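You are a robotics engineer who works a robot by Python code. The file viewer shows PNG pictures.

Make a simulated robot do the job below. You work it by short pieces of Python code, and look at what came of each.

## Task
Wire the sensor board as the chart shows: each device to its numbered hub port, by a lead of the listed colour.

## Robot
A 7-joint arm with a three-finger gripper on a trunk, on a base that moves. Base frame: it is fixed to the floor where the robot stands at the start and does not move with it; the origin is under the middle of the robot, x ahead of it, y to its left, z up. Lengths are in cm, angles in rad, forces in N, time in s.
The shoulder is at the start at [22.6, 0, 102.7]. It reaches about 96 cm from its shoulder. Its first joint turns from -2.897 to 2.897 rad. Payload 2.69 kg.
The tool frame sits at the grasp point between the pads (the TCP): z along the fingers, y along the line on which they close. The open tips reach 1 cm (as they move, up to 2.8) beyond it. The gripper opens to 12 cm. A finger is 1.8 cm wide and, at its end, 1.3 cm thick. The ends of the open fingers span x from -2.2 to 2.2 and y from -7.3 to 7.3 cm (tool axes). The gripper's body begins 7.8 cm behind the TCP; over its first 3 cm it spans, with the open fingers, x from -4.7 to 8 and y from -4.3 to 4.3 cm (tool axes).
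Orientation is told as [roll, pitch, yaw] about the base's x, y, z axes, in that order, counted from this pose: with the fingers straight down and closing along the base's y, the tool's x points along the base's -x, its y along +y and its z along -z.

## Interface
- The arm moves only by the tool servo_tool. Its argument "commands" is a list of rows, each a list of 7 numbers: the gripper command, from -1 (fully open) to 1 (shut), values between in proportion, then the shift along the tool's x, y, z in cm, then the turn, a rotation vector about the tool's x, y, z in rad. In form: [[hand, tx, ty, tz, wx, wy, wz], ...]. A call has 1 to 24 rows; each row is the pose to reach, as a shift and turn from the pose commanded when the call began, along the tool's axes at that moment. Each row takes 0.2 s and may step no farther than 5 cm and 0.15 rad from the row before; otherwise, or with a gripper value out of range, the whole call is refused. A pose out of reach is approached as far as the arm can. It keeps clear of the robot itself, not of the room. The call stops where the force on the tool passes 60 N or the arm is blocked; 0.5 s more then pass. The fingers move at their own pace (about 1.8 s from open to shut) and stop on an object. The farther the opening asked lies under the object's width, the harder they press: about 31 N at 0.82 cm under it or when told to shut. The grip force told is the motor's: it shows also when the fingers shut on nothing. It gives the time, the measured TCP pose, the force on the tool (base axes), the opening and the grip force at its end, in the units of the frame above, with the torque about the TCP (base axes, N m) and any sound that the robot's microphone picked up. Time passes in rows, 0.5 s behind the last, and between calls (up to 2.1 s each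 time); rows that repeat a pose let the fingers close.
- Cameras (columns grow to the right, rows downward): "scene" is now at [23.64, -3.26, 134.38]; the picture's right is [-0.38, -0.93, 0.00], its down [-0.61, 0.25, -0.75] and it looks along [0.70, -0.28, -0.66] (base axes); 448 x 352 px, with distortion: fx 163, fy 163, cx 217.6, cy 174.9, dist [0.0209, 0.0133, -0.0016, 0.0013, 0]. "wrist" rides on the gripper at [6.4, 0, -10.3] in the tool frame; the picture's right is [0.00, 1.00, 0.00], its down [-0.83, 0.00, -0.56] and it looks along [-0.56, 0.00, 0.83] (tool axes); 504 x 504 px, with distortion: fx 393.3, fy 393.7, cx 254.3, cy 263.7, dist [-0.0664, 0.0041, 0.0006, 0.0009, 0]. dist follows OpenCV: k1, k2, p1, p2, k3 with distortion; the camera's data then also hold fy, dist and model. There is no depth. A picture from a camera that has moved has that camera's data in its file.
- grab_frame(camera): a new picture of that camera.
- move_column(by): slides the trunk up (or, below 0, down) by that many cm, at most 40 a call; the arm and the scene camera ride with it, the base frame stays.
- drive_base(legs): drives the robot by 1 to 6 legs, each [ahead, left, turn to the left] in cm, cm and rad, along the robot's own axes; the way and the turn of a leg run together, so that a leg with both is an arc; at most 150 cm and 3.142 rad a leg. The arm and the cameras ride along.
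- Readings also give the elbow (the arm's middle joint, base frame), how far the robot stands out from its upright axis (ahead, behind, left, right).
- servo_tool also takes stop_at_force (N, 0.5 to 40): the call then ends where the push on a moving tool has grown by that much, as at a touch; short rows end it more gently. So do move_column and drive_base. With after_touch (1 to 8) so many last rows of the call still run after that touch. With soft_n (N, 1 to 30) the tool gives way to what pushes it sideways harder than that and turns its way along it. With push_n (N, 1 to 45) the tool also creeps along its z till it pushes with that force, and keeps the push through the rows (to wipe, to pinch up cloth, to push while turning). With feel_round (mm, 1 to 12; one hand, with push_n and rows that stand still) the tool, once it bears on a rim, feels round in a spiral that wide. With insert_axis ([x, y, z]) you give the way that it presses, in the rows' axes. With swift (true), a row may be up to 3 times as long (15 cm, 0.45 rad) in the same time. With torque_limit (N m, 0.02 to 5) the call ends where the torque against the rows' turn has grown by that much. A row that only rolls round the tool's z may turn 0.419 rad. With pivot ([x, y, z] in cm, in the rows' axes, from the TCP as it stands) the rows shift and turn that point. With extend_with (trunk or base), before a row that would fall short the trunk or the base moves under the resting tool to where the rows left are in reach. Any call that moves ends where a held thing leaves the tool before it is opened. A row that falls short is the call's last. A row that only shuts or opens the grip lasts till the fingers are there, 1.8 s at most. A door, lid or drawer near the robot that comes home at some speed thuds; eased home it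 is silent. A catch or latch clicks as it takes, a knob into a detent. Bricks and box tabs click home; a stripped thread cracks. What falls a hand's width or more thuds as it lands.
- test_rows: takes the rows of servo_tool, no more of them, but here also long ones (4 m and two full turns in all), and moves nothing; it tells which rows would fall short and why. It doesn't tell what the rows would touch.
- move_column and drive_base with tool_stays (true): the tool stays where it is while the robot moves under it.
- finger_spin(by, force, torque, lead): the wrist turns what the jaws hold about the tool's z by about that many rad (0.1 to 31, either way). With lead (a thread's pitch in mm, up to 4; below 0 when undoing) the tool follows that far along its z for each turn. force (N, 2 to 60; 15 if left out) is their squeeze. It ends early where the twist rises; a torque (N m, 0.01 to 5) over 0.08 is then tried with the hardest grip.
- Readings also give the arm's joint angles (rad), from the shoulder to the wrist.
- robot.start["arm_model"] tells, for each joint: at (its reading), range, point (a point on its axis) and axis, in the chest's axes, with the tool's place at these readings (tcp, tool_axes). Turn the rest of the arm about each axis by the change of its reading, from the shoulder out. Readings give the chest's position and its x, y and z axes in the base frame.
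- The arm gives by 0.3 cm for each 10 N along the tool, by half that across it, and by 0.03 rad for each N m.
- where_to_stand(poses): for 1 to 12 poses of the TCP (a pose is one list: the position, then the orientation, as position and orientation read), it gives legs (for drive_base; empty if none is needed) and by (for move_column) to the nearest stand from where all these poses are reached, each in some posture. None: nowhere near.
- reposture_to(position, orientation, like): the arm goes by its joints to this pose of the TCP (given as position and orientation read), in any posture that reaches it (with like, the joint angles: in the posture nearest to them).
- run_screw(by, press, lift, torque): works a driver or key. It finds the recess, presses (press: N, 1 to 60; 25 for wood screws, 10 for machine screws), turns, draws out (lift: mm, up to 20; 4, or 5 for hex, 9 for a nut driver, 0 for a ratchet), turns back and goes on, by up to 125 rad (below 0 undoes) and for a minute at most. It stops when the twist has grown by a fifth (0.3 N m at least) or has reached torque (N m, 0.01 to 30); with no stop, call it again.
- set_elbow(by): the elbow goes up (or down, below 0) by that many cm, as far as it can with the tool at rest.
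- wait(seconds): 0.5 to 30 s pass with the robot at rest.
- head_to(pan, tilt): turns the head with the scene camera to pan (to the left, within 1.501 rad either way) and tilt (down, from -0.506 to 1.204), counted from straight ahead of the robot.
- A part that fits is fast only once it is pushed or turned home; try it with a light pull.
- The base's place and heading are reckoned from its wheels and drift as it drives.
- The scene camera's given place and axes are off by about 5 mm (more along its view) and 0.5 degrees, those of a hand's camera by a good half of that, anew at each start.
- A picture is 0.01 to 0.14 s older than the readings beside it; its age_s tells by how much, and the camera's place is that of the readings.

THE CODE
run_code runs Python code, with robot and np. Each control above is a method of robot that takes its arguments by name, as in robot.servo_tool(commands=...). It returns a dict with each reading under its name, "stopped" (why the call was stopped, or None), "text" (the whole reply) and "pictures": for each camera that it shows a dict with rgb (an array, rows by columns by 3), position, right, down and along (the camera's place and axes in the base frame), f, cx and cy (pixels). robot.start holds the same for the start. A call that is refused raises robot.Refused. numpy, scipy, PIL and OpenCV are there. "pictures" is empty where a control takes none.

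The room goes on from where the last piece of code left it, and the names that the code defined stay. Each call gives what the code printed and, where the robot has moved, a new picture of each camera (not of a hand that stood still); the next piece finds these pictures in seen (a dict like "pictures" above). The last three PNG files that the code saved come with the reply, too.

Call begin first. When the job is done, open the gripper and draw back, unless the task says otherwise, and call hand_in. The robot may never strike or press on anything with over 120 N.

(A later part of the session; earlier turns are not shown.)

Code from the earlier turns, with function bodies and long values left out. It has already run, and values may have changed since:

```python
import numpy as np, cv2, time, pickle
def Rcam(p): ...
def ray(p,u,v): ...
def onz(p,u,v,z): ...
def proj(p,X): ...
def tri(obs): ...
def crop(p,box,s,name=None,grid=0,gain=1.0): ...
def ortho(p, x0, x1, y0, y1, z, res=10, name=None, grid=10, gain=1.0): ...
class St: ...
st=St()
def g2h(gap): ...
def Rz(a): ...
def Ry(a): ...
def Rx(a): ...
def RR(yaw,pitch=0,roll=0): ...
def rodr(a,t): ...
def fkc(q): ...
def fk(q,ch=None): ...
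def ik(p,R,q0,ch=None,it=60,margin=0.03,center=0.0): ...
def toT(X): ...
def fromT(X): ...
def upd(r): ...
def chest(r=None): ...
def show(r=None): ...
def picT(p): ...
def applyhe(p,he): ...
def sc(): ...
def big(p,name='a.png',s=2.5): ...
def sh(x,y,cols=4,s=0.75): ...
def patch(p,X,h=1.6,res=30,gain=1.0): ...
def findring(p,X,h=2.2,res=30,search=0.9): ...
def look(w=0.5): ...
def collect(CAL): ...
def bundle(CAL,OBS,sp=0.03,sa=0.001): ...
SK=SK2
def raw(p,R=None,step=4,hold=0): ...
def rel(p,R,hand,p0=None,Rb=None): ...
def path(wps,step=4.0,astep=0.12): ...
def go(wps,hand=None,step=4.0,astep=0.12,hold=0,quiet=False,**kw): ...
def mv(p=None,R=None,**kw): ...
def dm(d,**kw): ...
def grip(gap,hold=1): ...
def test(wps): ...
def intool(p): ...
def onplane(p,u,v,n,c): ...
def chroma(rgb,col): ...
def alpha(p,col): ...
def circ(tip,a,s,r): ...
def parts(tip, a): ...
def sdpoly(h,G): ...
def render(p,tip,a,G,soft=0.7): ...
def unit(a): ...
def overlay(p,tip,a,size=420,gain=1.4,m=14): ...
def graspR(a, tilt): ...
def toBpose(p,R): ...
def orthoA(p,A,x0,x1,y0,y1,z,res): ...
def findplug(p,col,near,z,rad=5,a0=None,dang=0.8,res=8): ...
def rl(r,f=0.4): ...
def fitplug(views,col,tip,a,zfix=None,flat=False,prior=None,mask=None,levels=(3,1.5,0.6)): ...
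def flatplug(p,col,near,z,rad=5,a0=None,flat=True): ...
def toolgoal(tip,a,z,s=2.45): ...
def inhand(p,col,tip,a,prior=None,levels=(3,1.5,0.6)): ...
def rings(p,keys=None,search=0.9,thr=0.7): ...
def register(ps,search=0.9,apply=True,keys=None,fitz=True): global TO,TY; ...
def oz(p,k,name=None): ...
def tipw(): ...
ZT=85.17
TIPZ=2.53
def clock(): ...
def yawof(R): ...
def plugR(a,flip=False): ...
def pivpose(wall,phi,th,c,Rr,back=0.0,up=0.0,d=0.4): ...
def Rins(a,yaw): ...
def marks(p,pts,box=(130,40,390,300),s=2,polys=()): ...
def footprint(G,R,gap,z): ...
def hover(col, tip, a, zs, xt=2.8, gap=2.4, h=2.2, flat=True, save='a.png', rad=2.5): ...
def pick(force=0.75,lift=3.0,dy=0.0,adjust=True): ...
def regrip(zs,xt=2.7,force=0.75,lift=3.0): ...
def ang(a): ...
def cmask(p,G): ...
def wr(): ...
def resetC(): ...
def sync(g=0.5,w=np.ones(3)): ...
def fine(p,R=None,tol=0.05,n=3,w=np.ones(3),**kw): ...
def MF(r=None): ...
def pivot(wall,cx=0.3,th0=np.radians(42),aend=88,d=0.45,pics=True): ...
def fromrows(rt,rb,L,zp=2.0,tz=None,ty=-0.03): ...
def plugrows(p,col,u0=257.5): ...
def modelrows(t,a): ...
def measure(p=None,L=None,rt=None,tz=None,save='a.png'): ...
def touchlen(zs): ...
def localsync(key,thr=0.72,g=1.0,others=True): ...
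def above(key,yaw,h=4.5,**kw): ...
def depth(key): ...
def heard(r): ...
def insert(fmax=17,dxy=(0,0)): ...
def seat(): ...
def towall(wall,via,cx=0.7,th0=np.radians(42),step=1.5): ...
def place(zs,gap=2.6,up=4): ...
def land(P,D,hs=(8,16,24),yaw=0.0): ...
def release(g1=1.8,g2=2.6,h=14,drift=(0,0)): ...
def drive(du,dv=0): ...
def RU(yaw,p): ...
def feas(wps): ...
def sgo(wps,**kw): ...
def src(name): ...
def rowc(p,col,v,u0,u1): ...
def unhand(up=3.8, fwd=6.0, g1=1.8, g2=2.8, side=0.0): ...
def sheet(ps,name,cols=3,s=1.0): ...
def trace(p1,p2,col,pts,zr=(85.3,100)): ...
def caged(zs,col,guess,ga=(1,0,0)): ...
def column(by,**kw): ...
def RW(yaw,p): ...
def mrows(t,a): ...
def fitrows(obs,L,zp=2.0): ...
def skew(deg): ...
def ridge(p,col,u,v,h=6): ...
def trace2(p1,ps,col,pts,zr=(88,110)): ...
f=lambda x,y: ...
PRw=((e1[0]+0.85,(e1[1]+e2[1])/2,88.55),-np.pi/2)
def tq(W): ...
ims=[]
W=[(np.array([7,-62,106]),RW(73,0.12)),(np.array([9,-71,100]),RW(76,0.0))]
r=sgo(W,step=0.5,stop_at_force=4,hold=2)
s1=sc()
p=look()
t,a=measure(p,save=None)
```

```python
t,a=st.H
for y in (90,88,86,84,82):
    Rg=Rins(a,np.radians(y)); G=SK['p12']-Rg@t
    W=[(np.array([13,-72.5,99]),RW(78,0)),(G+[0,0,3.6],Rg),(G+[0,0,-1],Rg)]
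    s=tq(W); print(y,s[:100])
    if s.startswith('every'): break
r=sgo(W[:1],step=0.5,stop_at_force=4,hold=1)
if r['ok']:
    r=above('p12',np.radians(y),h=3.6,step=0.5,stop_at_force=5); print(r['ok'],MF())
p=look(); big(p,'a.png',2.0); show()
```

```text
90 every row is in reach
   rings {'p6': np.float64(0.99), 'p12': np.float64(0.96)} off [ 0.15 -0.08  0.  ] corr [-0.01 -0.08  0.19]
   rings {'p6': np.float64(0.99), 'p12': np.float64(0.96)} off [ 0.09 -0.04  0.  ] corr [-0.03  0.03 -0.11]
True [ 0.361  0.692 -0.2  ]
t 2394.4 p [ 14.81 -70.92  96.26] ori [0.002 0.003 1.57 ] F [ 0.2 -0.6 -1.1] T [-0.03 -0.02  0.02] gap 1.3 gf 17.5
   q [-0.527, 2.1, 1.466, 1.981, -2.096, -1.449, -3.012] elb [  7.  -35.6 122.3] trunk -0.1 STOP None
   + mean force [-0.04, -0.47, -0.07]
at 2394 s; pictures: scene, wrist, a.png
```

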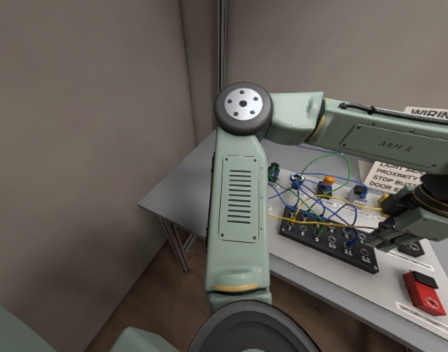

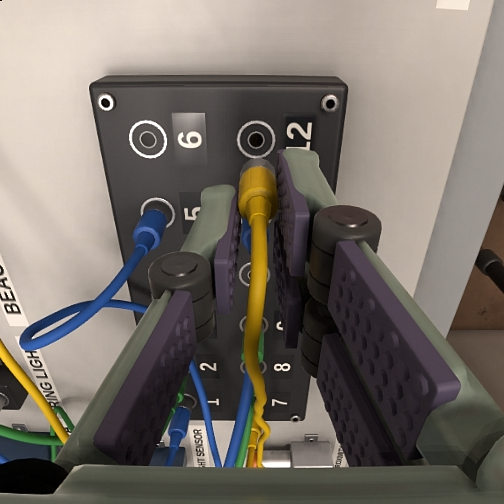

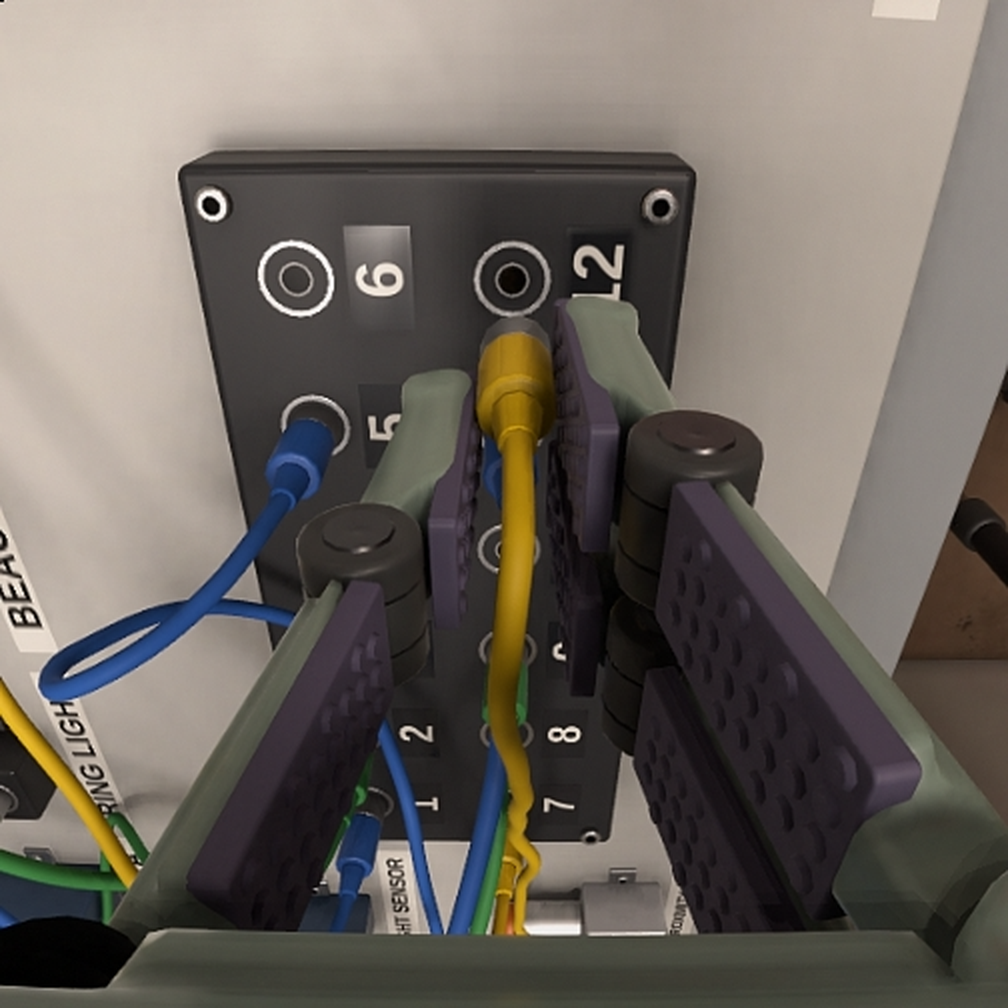

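```python
ok=insert(); print(ok)
if ok: print('seat',seat())
show()
```

```text
rings {'p6': np.float64(0.99)} off [ 0.04 -0.09  0.  ] corr [-0.12 -0.03  0.07]
   SOUND heard snap
   depth,Fz,Fxy [(-0.3, 0.1, 0.4), (-0.06, 1.1, 1.5), (0.03, 1.6, 3.0), (0.1, 4.1, 1.0), (0.14, 6.1, 2.8), (0.33, 8.2, 3.0), (0.34, 10.1, 2.5), (0.66, 8.0, 2.7)] snap True
True
   pressed [-1.6 -1.7 16.2] depth 0.75
   pulled [ 0.3 -2.9 -2.7] depth 0.77
seat True
t 2412.3 p [ 14.69 -70.74  92.02] ori [-0.005  0.001  1.568] F [-0.9 -3.   0.7] T [-0.04  0.    0.  ] gap 1.3 gf 17.7
   q [-0.511, 2.128, 1.588, 2.032, -2.068, -1.314, -3.012] elb [  6.8 -35.9 122.8] trunk -0.1 STOP None
   + ok True
at 2412 s; pictures: scene, wrist
```

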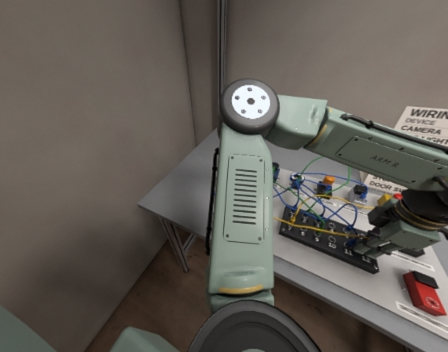

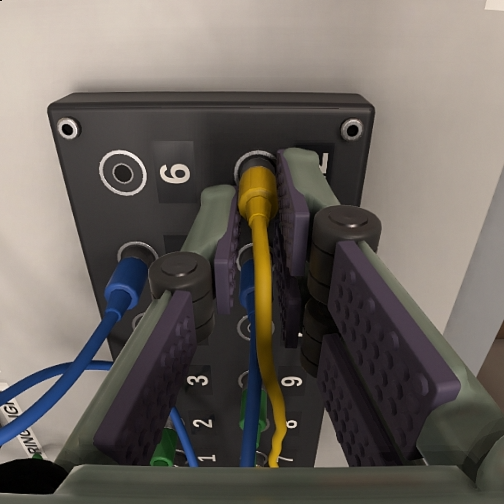

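```python
grip(1.8,hold=1); r=dm([0,0,3.5],step=0.3,stop_at_force=5,hold=1); print(r['ok'],MF())
if r['ok']:
    grip(2.4,hold=1)
    W=[(st.Cp+[-0.5,-6,0.3],RW(78,0))]; print(tq(W))
    r=sgo(W,step=0.3,stop_at_force=4.5,hold=2); print(r['ok'],MF())
p=look(); show()
```

```text
True [ 1.083 -0.277  0.2  ]
every row is in reach
True [-0.251  0.119 -0.15 ]
t 2422.1 p [ 14.17 -76.9   95.71] ori [0.   0.   1.36] F [-0.1 -0.1  0.4] T [-0.05  0.02  0.01] gap 2.38 gf 0.1
   q [-0.325, 1.96, 1.44, 1.883, -1.981, -1.569, -2.934] elb [ 11.  -40.9 117.9] trunk -0.1 STOP None
   + mean force [0.21, 0.35, -0.37]
at 2422 s; pictures: scene, wrist
```

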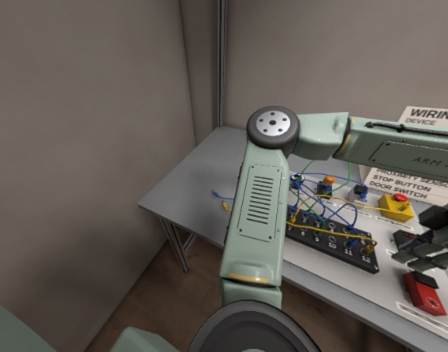

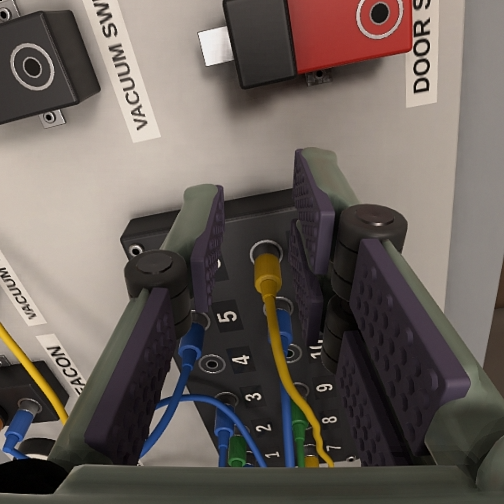

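```python
r=sgo([(np.array([13,-78,108]),RW(60,0.1))],step=1.0,hold=1); pa=look()
r=sgo([(np.array([10,-58,112]),RW(0,0.2))],step=3,hold=1); pb=look()
r=sgo([(np.array([12,-33,106]),RW(-80,0.0))],step=3,hold=1); pc=look(); s1=sc()
sheet([pa,pb],'a.png',2); big(pc,'b.png',2.0)
show()
```

```text
t 2432.1 p [ 11.99 -32.88 106.35] ori [ 0.002  0.002 -1.397] F [-0.3 -0.5 -0.1] T [-0.    0.02 -0.01] gap 2.38 gf 0.1
   q [-1.515, 1.904, 1.037, 2.0, -2.117, -1.876, 0.745] elb [-17.  -15.2 117.3] trunk -0.1 STOP None
   + mean force [-0.06, -0.11, 0.09]
at 2432 s; pictures: scene, wrist, a.png, b.png
```

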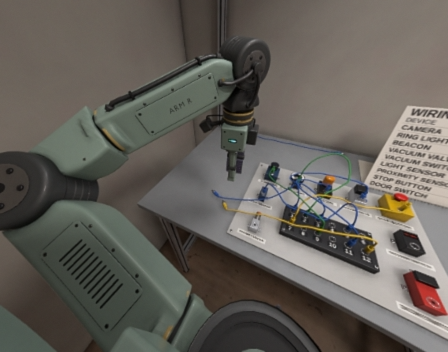

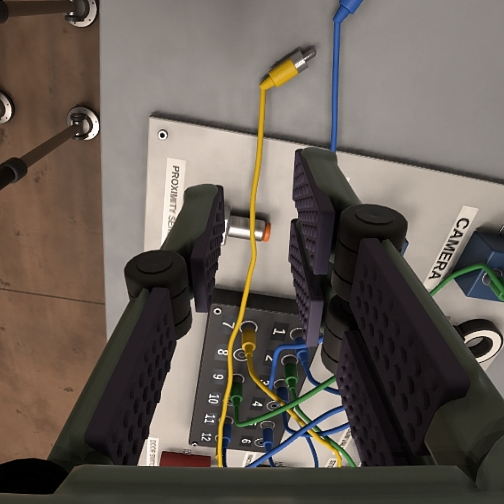

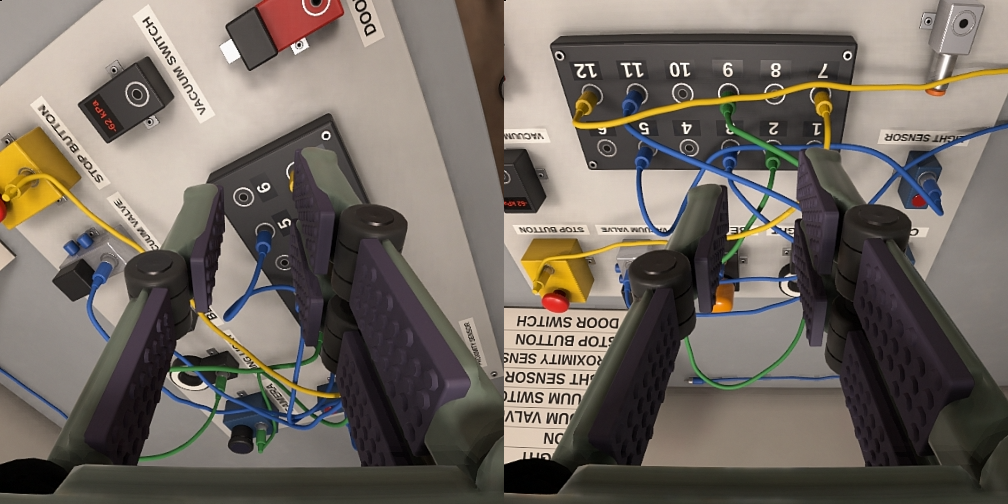

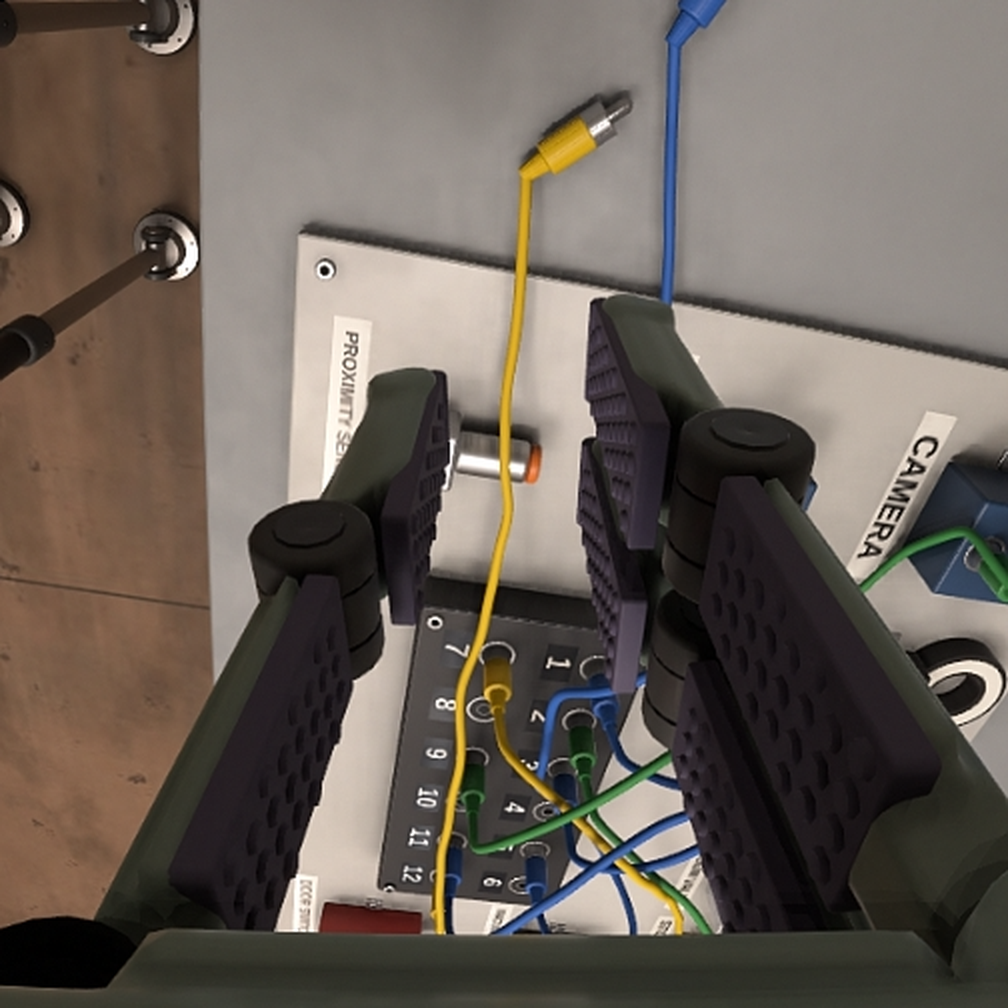

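```python
t,a,e,s=flatplug(pc,'y',onz(pc,283,73,85.8)[:2],85.8,rad=3,a0=unit([0.66,0.75,0])); print(t,a,e,s)
r=sgo([(np.array([13,-31,97]),plugR(unit([a[0],a[1],0])))],step=2,hold=1)
print(hover('y',t,a,ZT,xt=3.1,gap=2.1))
show()
```

```text
[ 15.499 -28.554  85.8  ] [0.71  0.705 0.   ] 0.09098514508753841 0.721064602887189
   plug [ 15.51 -28.62  85.81] [0.717 0.697 0.005] e 0.105 s 0.73
(array([ 15.51 , -28.617,  85.808]), array([0.717, 0.697, 0.005]))
t 2436.2 p [ 13.55 -30.4   89.86] ori [ 0.002  0.002 -2.359] F [0.2 0.5 0. ] T [-0.02 -0.05  0.03] gap 3.02 gf 0.0
   q [-1.559, 1.698, 1.361, 2.164, -1.792, -1.669, 1.74] elb [-17.9 -12.7 108.7] trunk -0.1 STOP None
   + mean force [-0.31, -0.2, -0.11]
at 2436 s; pictures: scene, wrist, a.png
```

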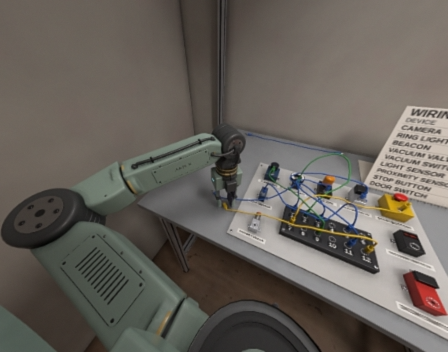

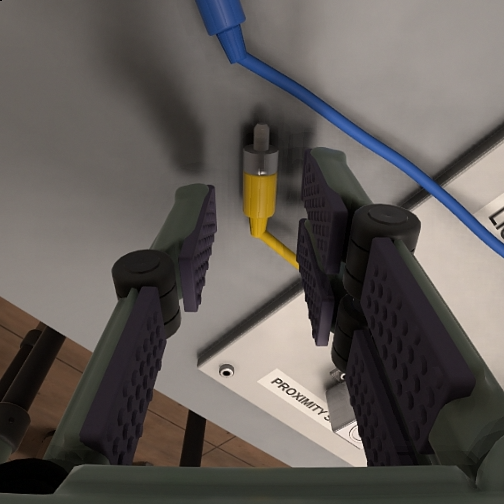

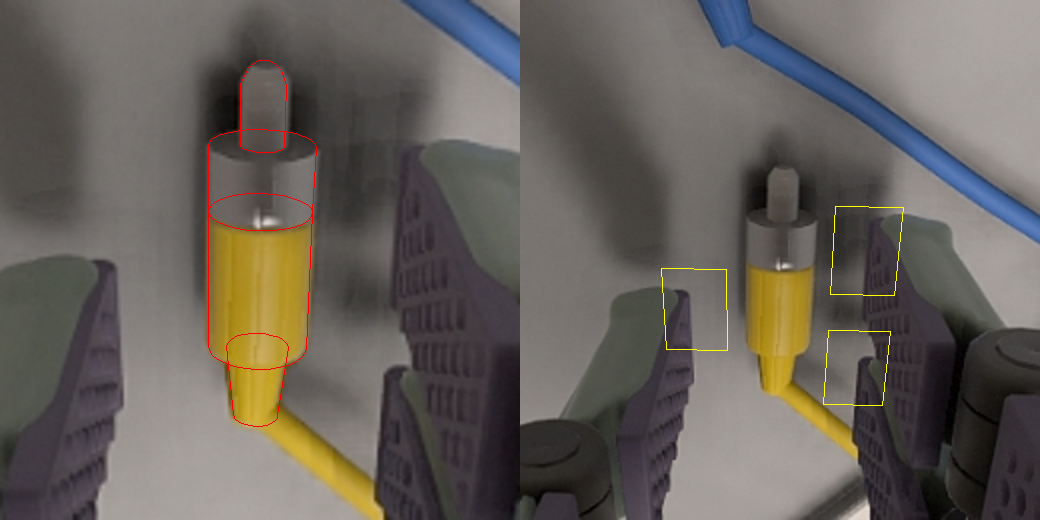

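```python
import dis
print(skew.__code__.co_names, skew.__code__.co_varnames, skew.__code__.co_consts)
col,tip,a,zs,xt,gap=st.plug
p=wr()
ims=[]
for dg in (0,10,18):
    a2=Rz(np.radians(dg))@a; mid=tip-a*2.9; tip2=mid+a2*2.9
    G=tip2-unit([a2[0],a2[1],0])*3.05; G[2]=zs+TIPZ
    ims.append(marks(p,[],polys=footprint(G,plugR(unit([a2[0],a2[1],0])),2.4,zs)))
sheet(ims,'a.png',3)
```

```text
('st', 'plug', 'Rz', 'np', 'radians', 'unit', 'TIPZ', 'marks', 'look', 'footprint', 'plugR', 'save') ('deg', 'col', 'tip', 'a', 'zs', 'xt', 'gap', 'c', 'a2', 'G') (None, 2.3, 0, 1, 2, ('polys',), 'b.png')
at 2436 s; pictures: a.png
```

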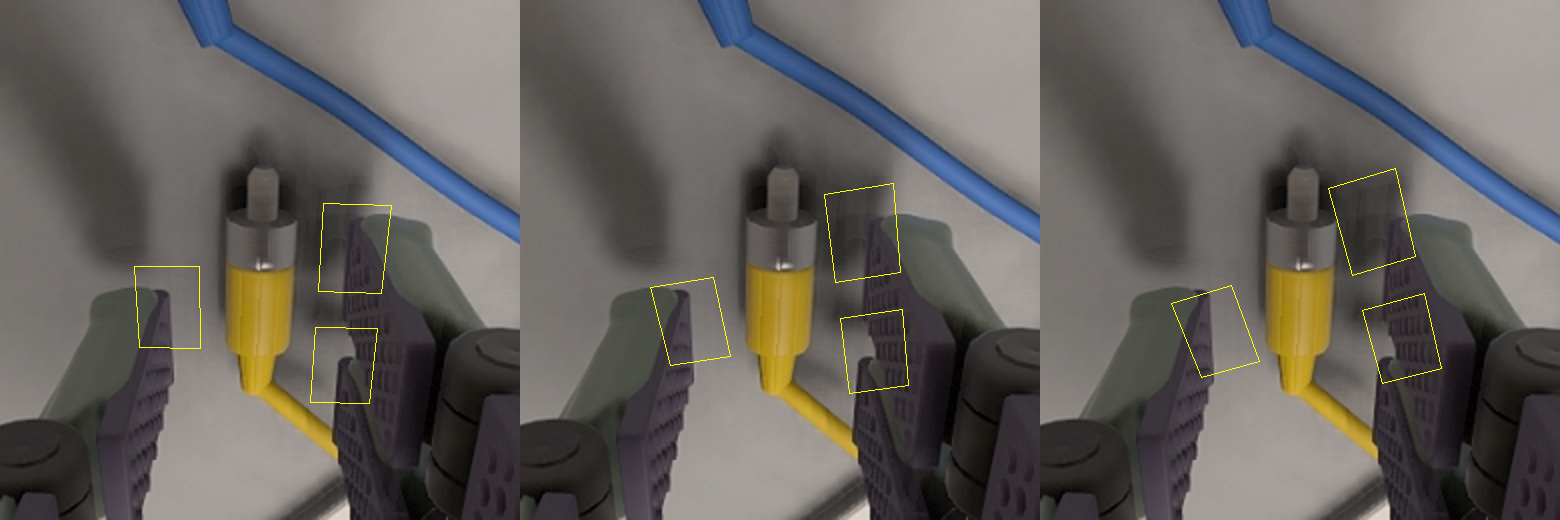

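```python
st.plug=(col,tip,a,zs,3.1,2.5)
skew(12); print(st.plug)
t,aa=pick(lift=2.0)
overlay(intool(st.pic),t,aa,450,1.5).save('a.png')
show()
```

```text
('y', array([ 15.14 , -28.309,  85.796]), array([0.557, 0.831, 0.   ]), 85.17, 3.1, 2.5)
   touch: tips over surface 0.47 stopped True
   caged [3.04 0.32 2.4 ] [0.99 0.15 0.  ] 0.098
   gap 1.28 gf 16.3
   in hand [ 3.13 -0.13  2.38] [ 1.   -0.05 -0.01] 0.043 gap 1.28
t 2446.0 p [ 13.38 -30.99  90.09] ori [ 0.002  0.003 -2.156] F [-0.4 -0.5  0. ] T [ 0.    0.03 -0.01] gap 1.28 gf 17.1
   q [-1.557, 1.705, 1.363, 2.175, -1.798, -1.662, 1.524] elb [-17.7 -12.4 109.2] trunk -0.3 STOP None
   + mean force [0.35, 0.51, -0.25]
at 2446 s; pictures: scene, wrist, b.png, a.png
```

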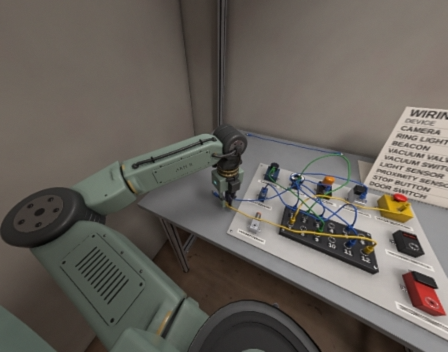

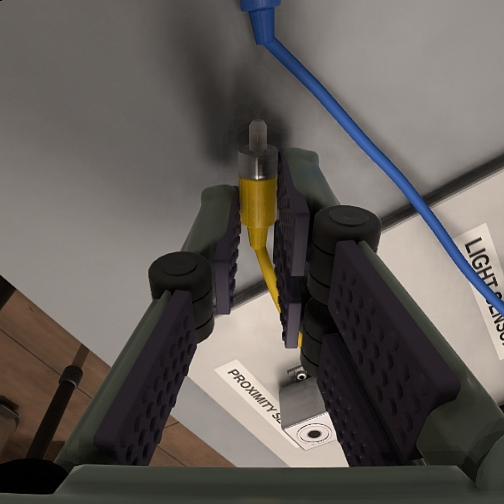

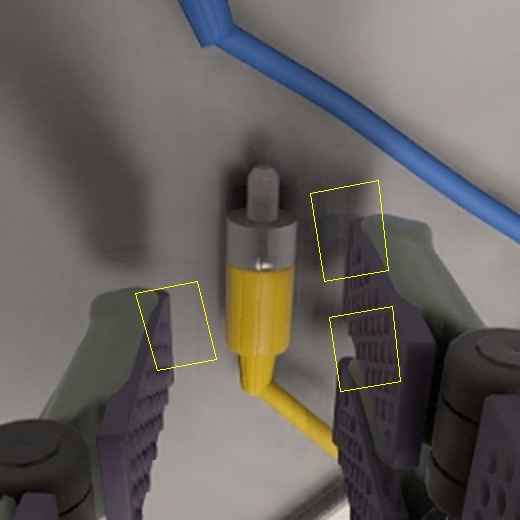

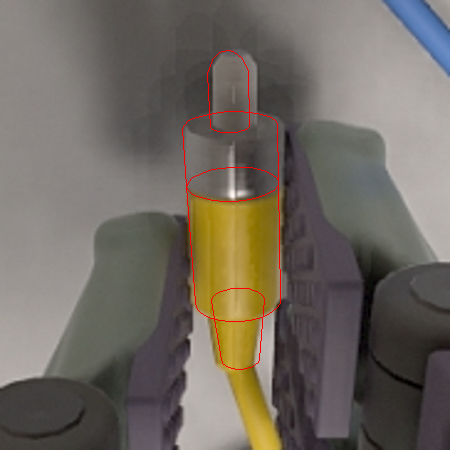

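```python
p=look()
for z0 in (2.0,2.4):
    t,aa,e=inhand(p,'y',[3.15,0,z0],[1,0,0],prior=lambda t,a:[a[2]*100,a[1]*100]); print(t,aa,e)
crop(p,(225,110,295,260),6,'a.png',grid=5,gain=1.5)
s1=sc(); crop(s1,(205,185,250,220),16,'b.png',gain=1.3)
```

```text
[ 3.147 -0.056  2.343] [ 1.    -0.022 -0.005] 0.04840226931676959
[ 3.145 -0.056  2.349] [ 1.    -0.022 -0.005] 0.04802641956103259
at 2446 s; pictures: scene, wrist, a.png, b.png
```

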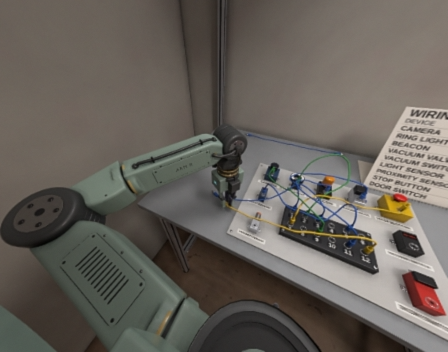

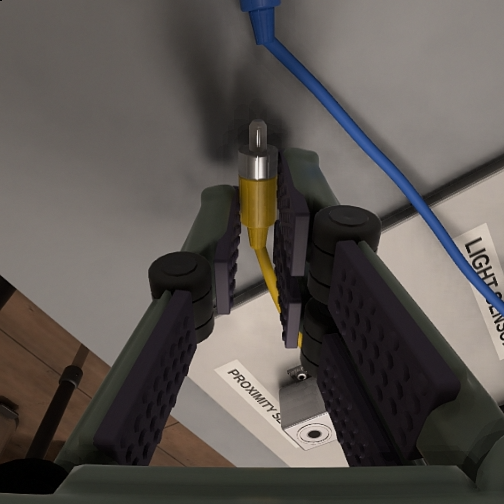

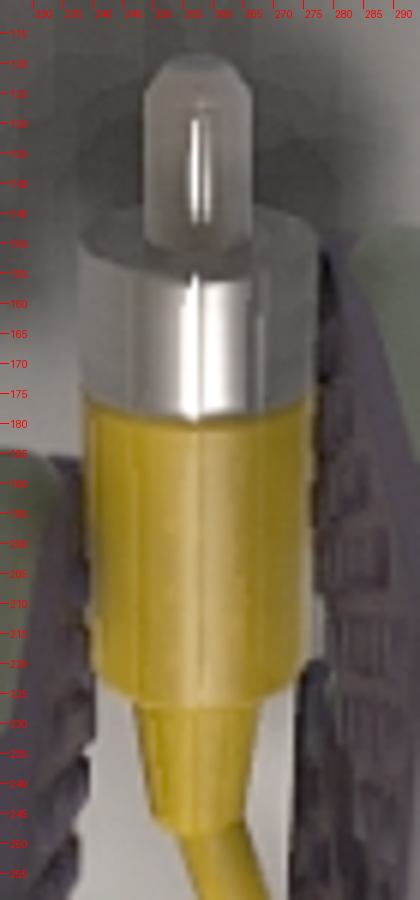

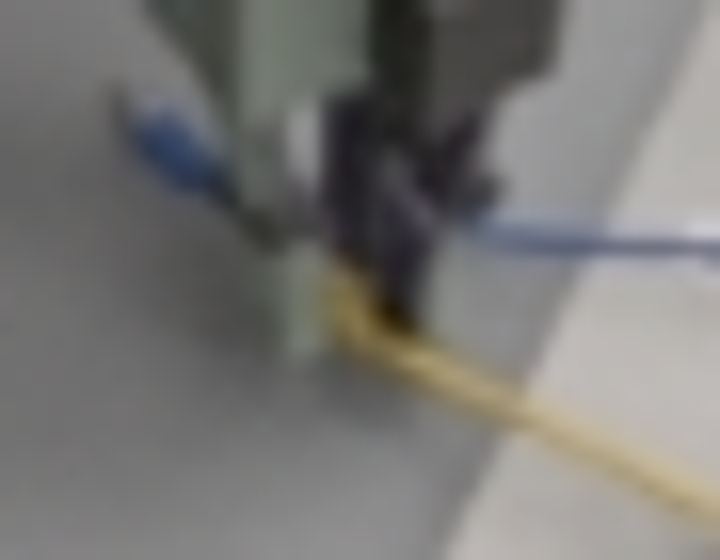

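```python
r=dm([0,0,-1.7],step=0.3,stop_at_force=3,quiet=True,hold=1); print(r['ok'],st.p)
grip(1.65,hold=2)
r=dm([0,0,-1.0],step=0.08,stop_at_force=4.5,quiet=True); print('stopped',r['stopped'] is not None,'tips over',st.p[2]-TIPZ-ZT)
dm([0,0,0],hold=4); print(MF(),st.p)
grip(0.75,hold=3); print(st.gap,MF(),st.p)
dm([0,0,2.0],step=1.0,hold=1)
p=look()
t,aa,e=inhand(p,'y',[3.15,0,2.1],[1,0,0],prior=lambda t,a:[a[2]*100,a[1]*100]); print(t,aa,e)
crop(p,(225,110,295,260),6,'a.png',grid=5,gain=1.5)
```

```text
True [ 13.284 -30.936  88.14 ]
stopped True tips over 0.32314715872534805
[ 0.167  0.077 -0.03 ] [ 13.295 -30.842  88.1  ]
1.28 [-0.06   0.181  0.03 ] [ 13.295 -30.842  88.09 ]
[ 3.05  -0.054  2.384] [ 1.    -0.023 -0.004] 0.04688090623585058
at 2456 s; pictures: scene, wrist, a.png
```

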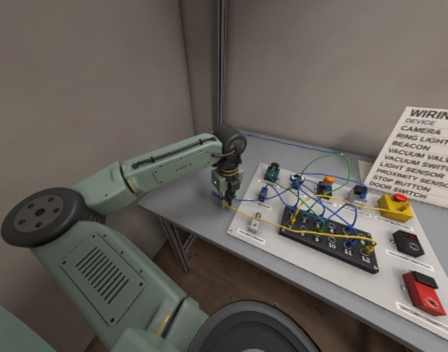

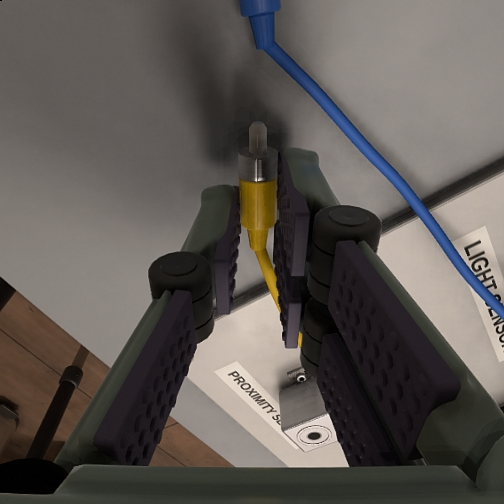

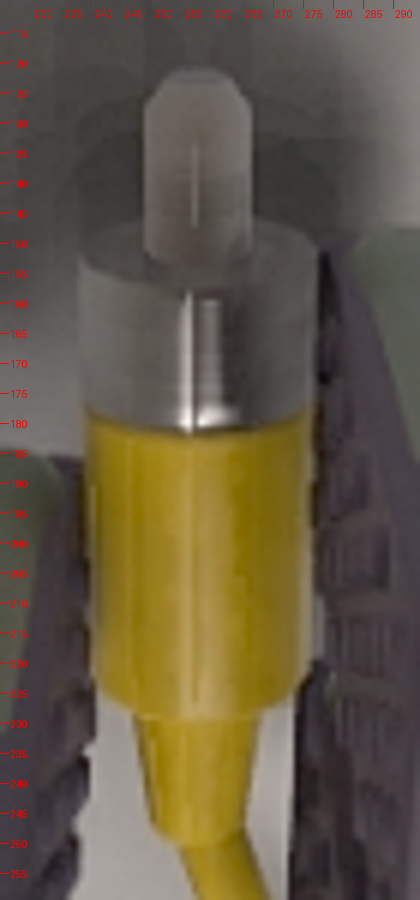

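```python
st.H=(np.array([3.15,0,2.08]),unit([1,0,-0.02]))
W=[(np.array([12,-33,95]),RW(-124,0)),(np.array([7,-43,98]),RW(-120,0))]
print(tq(W))
r=sgo(W,step=0.5,stop_at_force=4,hold=1); print(r['ok'],MF()); s1=sc()
if r['ok']:
    r=towall(PRw,[(np.array([8.5,-46,98]),RR(-np.pi/2-0.15,-0.4))])
p=look(); s2=sc()
sheet([crop(s1,(220,150,420,300),3),crop(s2,(220,150,420,300),3)],'b.png',2)
crop(p,(150,0,400,180),4,'a.png',grid=10); show()
```

```text
every row is in reach
True [-0.072  0.803  0.4  ]
t 2468.2 p [  8.77 -45.4   94.14] ori [ 0.004 -0.732 -1.581] F [ 0.6  0.  -0.7] T [0.01 0.02 0.  ] gap 1.28 gf 16.0
   q [-1.658, 1.51, 1.302, 2.29, -2.288, -1.368, 0.935] elb [-21.4 -12.  102.9] trunk -0.2 STOP None
   + mean force [-0.07, 0.06, 0.65]
at 2468 s; pictures: scene, wrist, b.png, a.png
```

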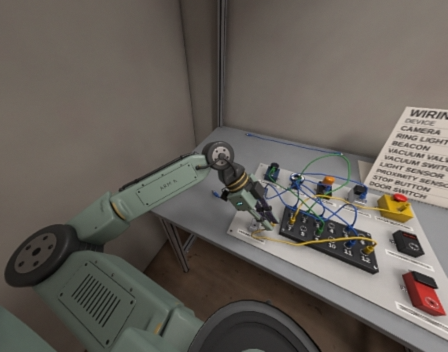

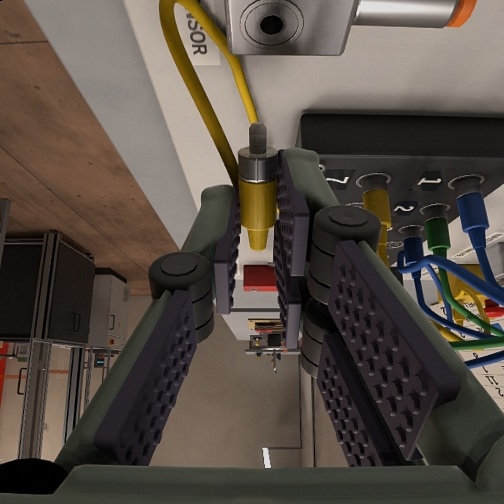

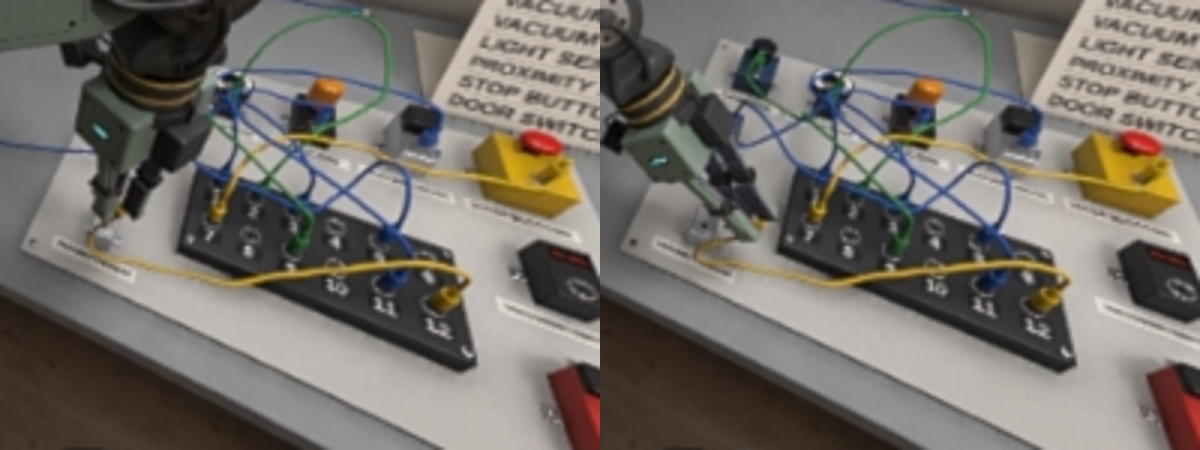

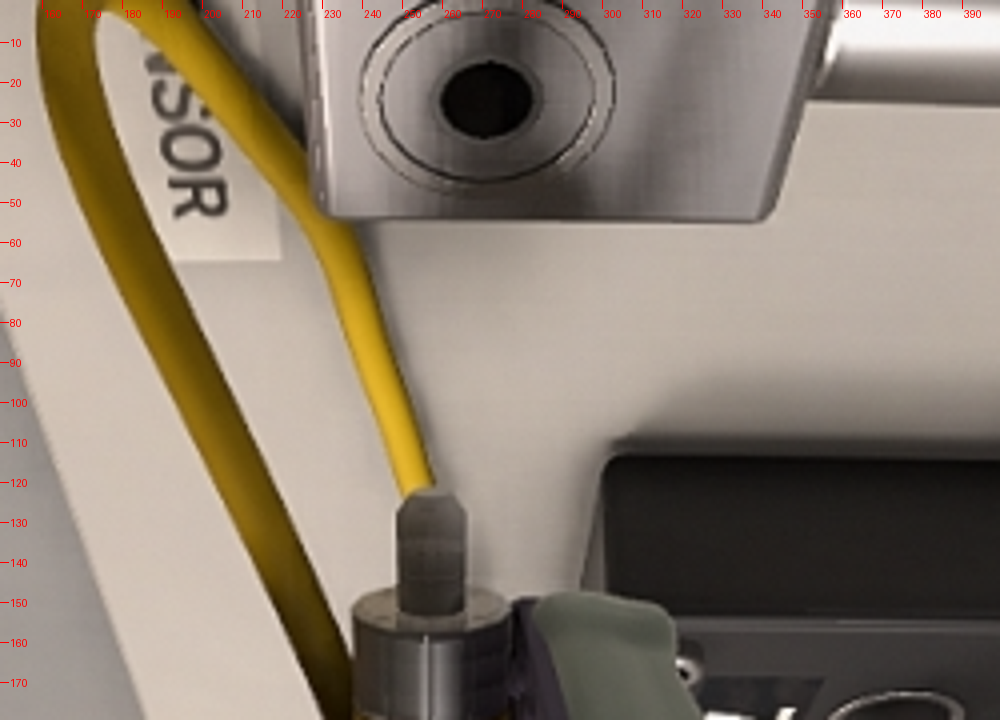

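```python
A=np.array([14.7,-71.8,94.0])
W=[(np.array([8,-44,99]),RR(-np.pi/2,-0.3)),(np.array([9,-35,99]),RR(-np.pi/2+0.1,0.1))]
print(tq(W))
r=sgo(W,step=0.5,stop_at_force=3,hold=1); print(r['ok'],MF()); s1=sc(); p1=wr()
for i in range(6):
    r=dm([0,0.8,0],step=0.2,stop_at_force=2.5,hold=3,quiet=True); F=MF(); print(r['ok'],st.p.round(1),F.round(1))
    if not r['ok'] or F[1]<-0.9: break
s2=sc(); p=look()
sheet([crop(s1,(200,150,420,300),3),crop(s2,(200,150,420,300),3)],'b.png',2); show()
```

```text
every row is in reach
True [-0.195 -0.042  0.4  ]
True [  8.9 -34.2  98.9] [ 0.2  0.  -0.1]
True [  8.8 -33.5  98.8] [-0.2 -0.3 -0. ]
True [  8.8 -32.7  99. ] [ 0.2 -0.3  0.1]
True [  8.9 -31.9  99. ] [ 0.  -0.2 -0.2]
True [  8.9 -31.1  99.2] [-0.3 -0.6 -0.1]
True [  8.8 -30.4  99. ] [-0.2 -0.1 -0.2]
t 2485.3 p [  8.96 -30.21  99.08] ori [-0.003  0.098 -1.47 ] F [ 0.1 -0.1 -0.5] T [ 0.02  0.02 -0.03] gap 1.28 gf 16.2
   q [-1.66, 1.894, 1.164, 2.196, -2.0, -1.758, 0.857] elb [-21.5 -14.1 116.6] trunk -0.2 STOP None
   + mean force [-0.27, 0.05, -0.39]
at 2485 s; pictures: scene, wrist, b.png
```

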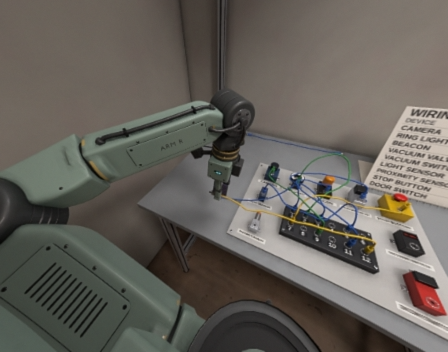

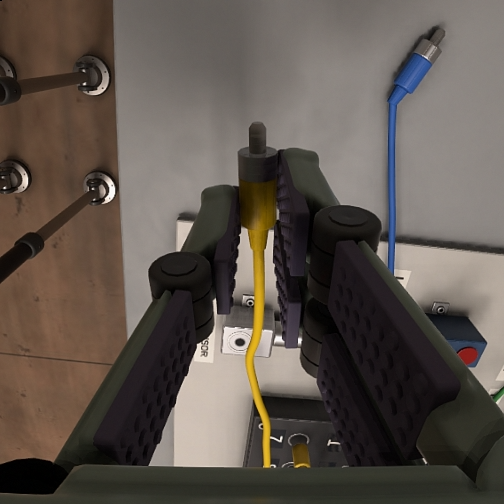

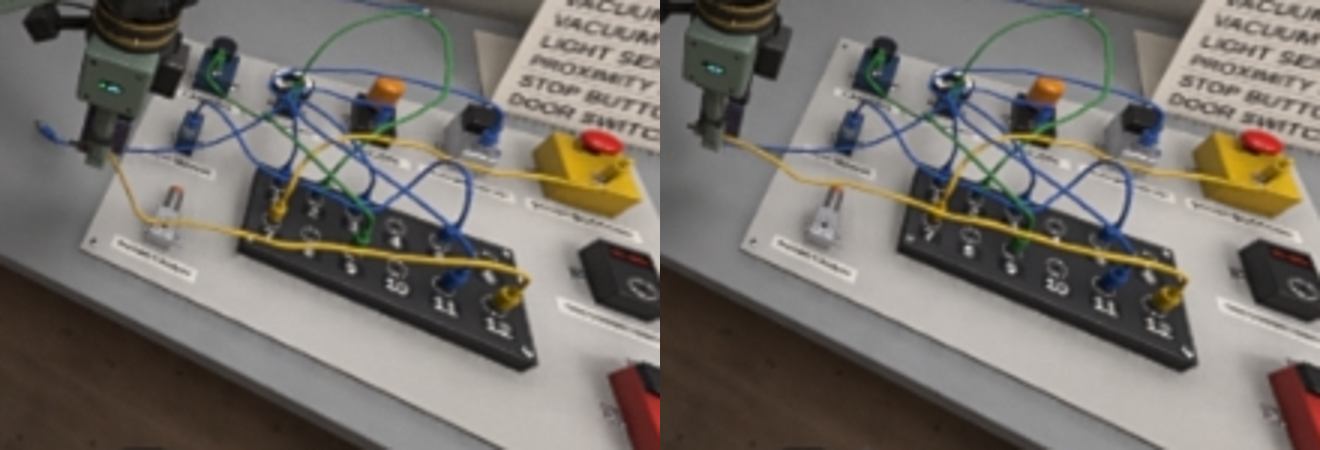

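```python
ims=[]
W=[(np.array([11,-30.5,93]),RW(-110,0)),(np.array([11,-35,92.5]),RW(-160,0)),(np.array([11,-41,93]),RW(-170,0)),(np.array([8.5,-47,93.5]),RW(-150,0))]
print(tq(W))
for w in W:
    r=sgo([w],step=0.5,stop_at_force=3.5,hold=1); print(r['ok'],MF())
    s1=sc(); ims.append(crop(s1,(200,170,400,300),3))
    if not r['ok']: break
sheet(ims,'a.png',2); show()
```

```text
every row is in reach
True [ 0.246 -0.663  1.6  ]
True [-1.283 -0.688 -0.1  ]
True [ 0.603 -0.892  0.5  ]
True [-0.157  1.194 -0.2  ]
t 2497.1 p [  8.   -47.05  93.6 ] ori [-0.004 -0.003 -2.619] F [-0.2  1.2 -0.2] T [ 0.02  0.04 -0.02] gap 1.28 gf 16.6
   q [-1.302, 1.827, 1.213, 2.402, -2.009, -1.614, 1.471] elb [ -9.2 -15.8 114.2] trunk -0.2 STOP None
   + ok True
at 2497 s; pictures: scene, wrist, a.png
```

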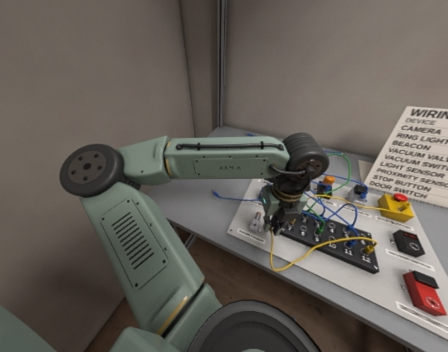

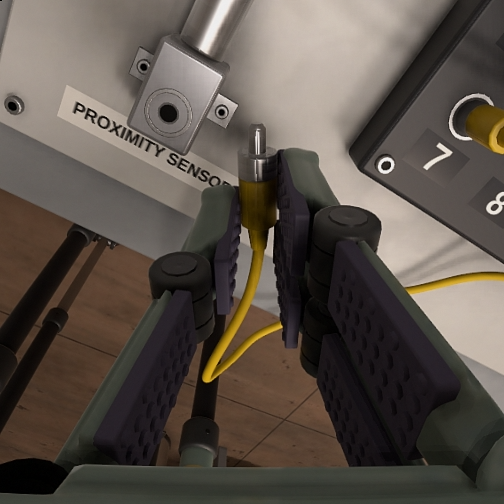

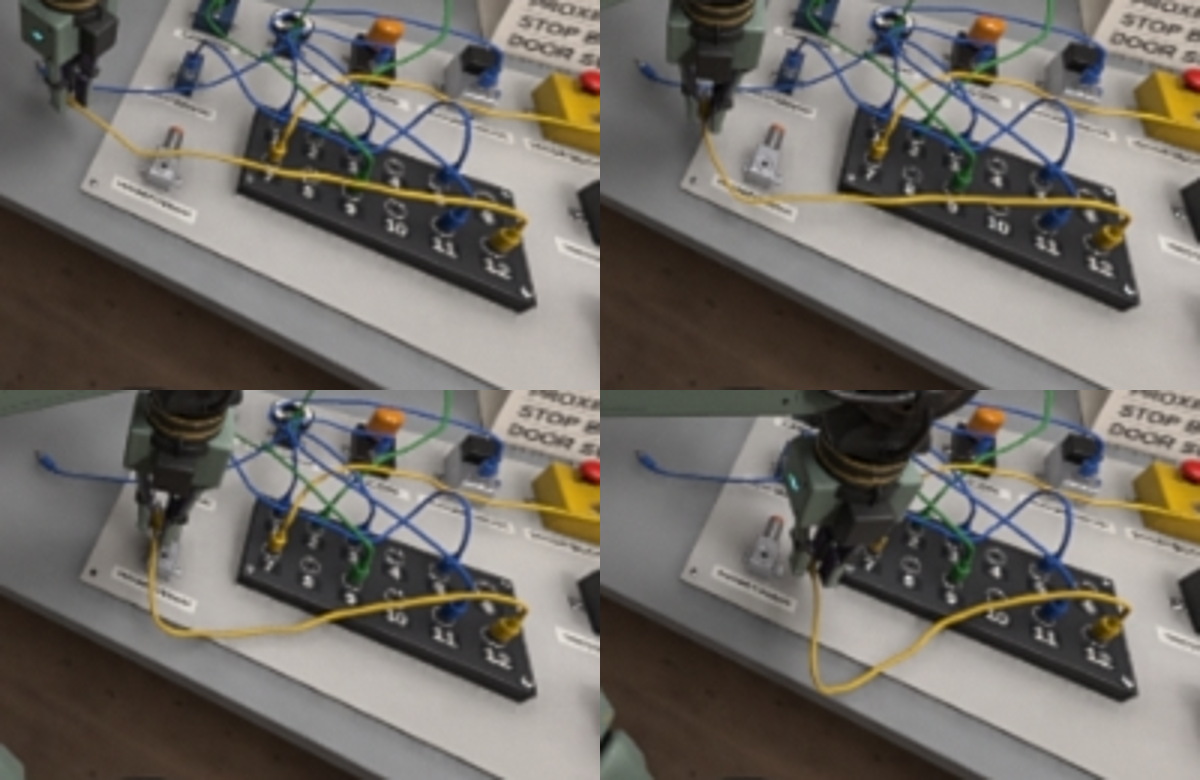

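```python
r=towall(PRw,[(np.array([8.5,-47,95]),RR(np.radians(-120),-0.3))])
p=look(); s2=sc()
crop(s2,(220,150,420,300),4,'b.png')
crop(p,(150,0,400,180),4,'a.png',grid=10); show()
```

```text
t 2502.6 p [  9.12 -45.26  94.31] ori [-0.009 -0.736 -1.561] F [-0.4  0.7  0.9] T [0.03 0.01 0.  ] gap 1.28 gf 16.0
   q [-1.67, 1.566, 1.33, 2.281, -2.328, -1.326, 0.969] elb [-21.7 -12.  104.5] trunk -0.2 STOP None
   + mean force [0.09, 0.13, -0.51]
at 2503 s; pictures: scene, wrist, b.png, a.png
```

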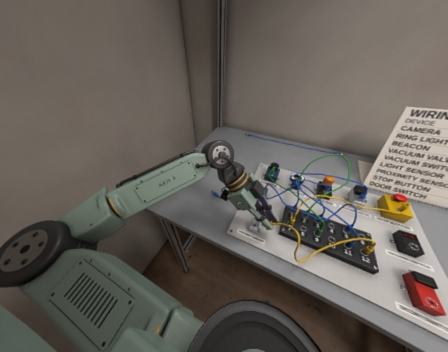

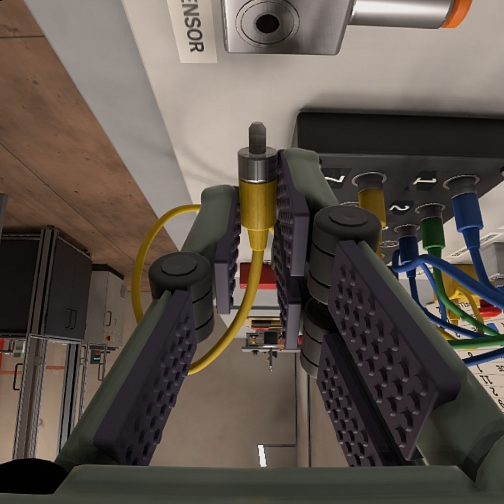

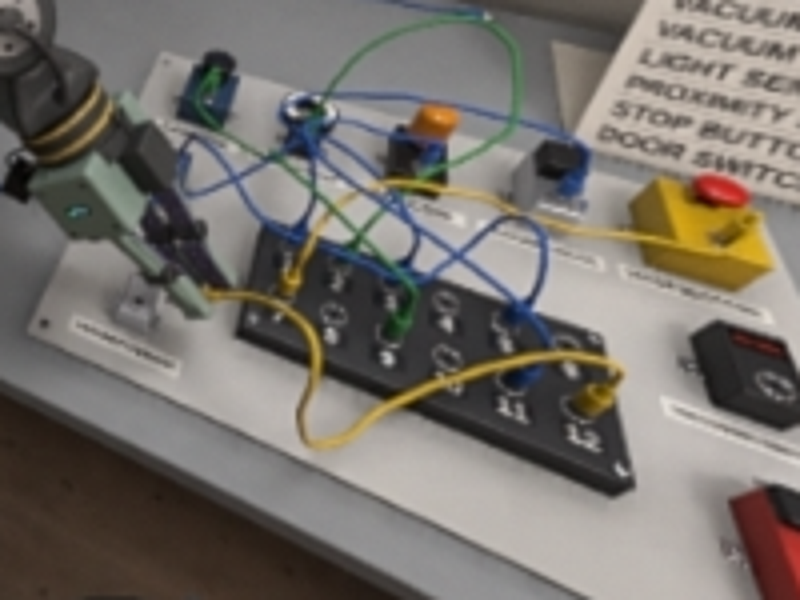

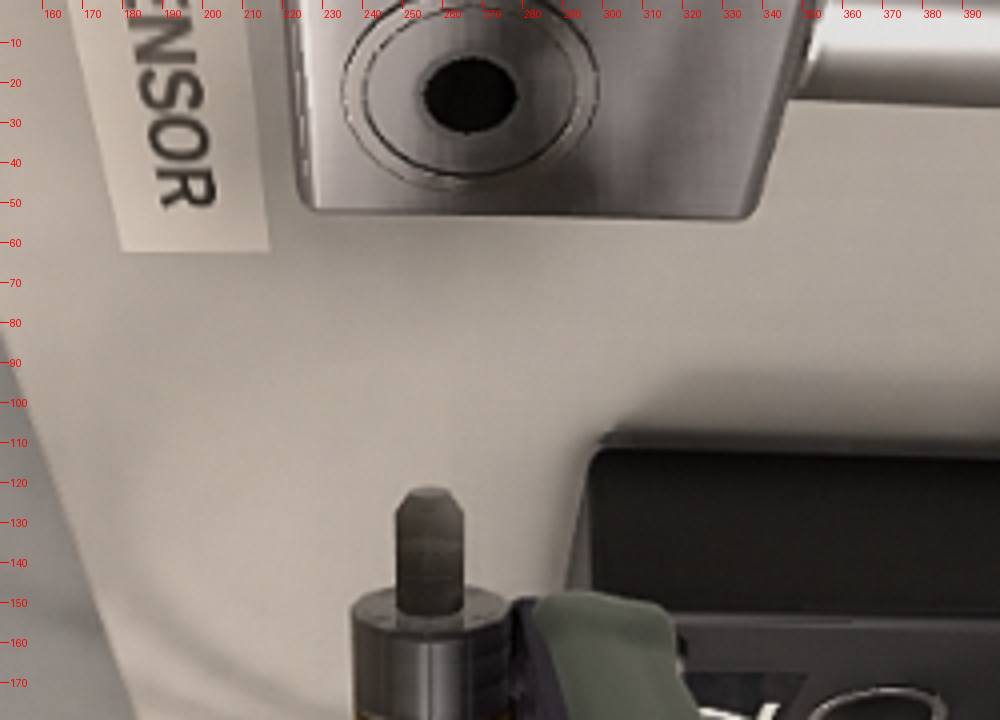

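```python
e1,e2=onz(p,226,52,88.55),onz(p,339,54.5,88.55); print(e1,e2)
PRw=((e1[0]+0.85,(e1[1]+e2[1])/2,88.55),-np.pi/2); print(PRw)
seq=pivot(PRw,aend=82)
if seq is not None:
    st.L-=0.12
    p=look()
    t,a=measure(p,save='b.png')
    crop(p,(232,150,286,240),9,'a.png',grid=5)
show()
```

```text
[  8.062 -43.765  88.55 ] [ 11.571 -43.787  88.55 ]
((np.float64(8.911924300562827), np.float64(-43.776017359298734), 88.55), -1.5707963267948966)
   piv 0.2 F [ 1.1 -6.7  1.3] gap 1.28
   piv 0.45 F [-0.3 -3.5 -0.8] gap 1.28
   piv 0.72 F [-0.2 -4.5  0.7] gap 1.28
   piv 1.0 F [-0.4 -5.2 -0.6] gap 1.28
   measure rows 188.1 166.5 uc 257.2 tip [ 0.67 -0.02  4.36] ang 96.6 pivot x 0.94 gap 1.28
t 2514.6 p [  8.9  -45.21  94.68] ori [ 0.003 -0.14  -1.575] F [ 0.2  0.6 -1. ] T [-0.    0.02  0.  ] gap 1.28 gf 16.4
   q [-1.47, 1.89, 1.227, 2.363, -2.119, -1.459, 0.641] elb [-14.8 -14.9 116.4] trunk -0.2 STOP None
   + mean force [0.1, -0.16, -0.13]
at 2515 s; pictures: scene, wrist, b.png, a.png
```

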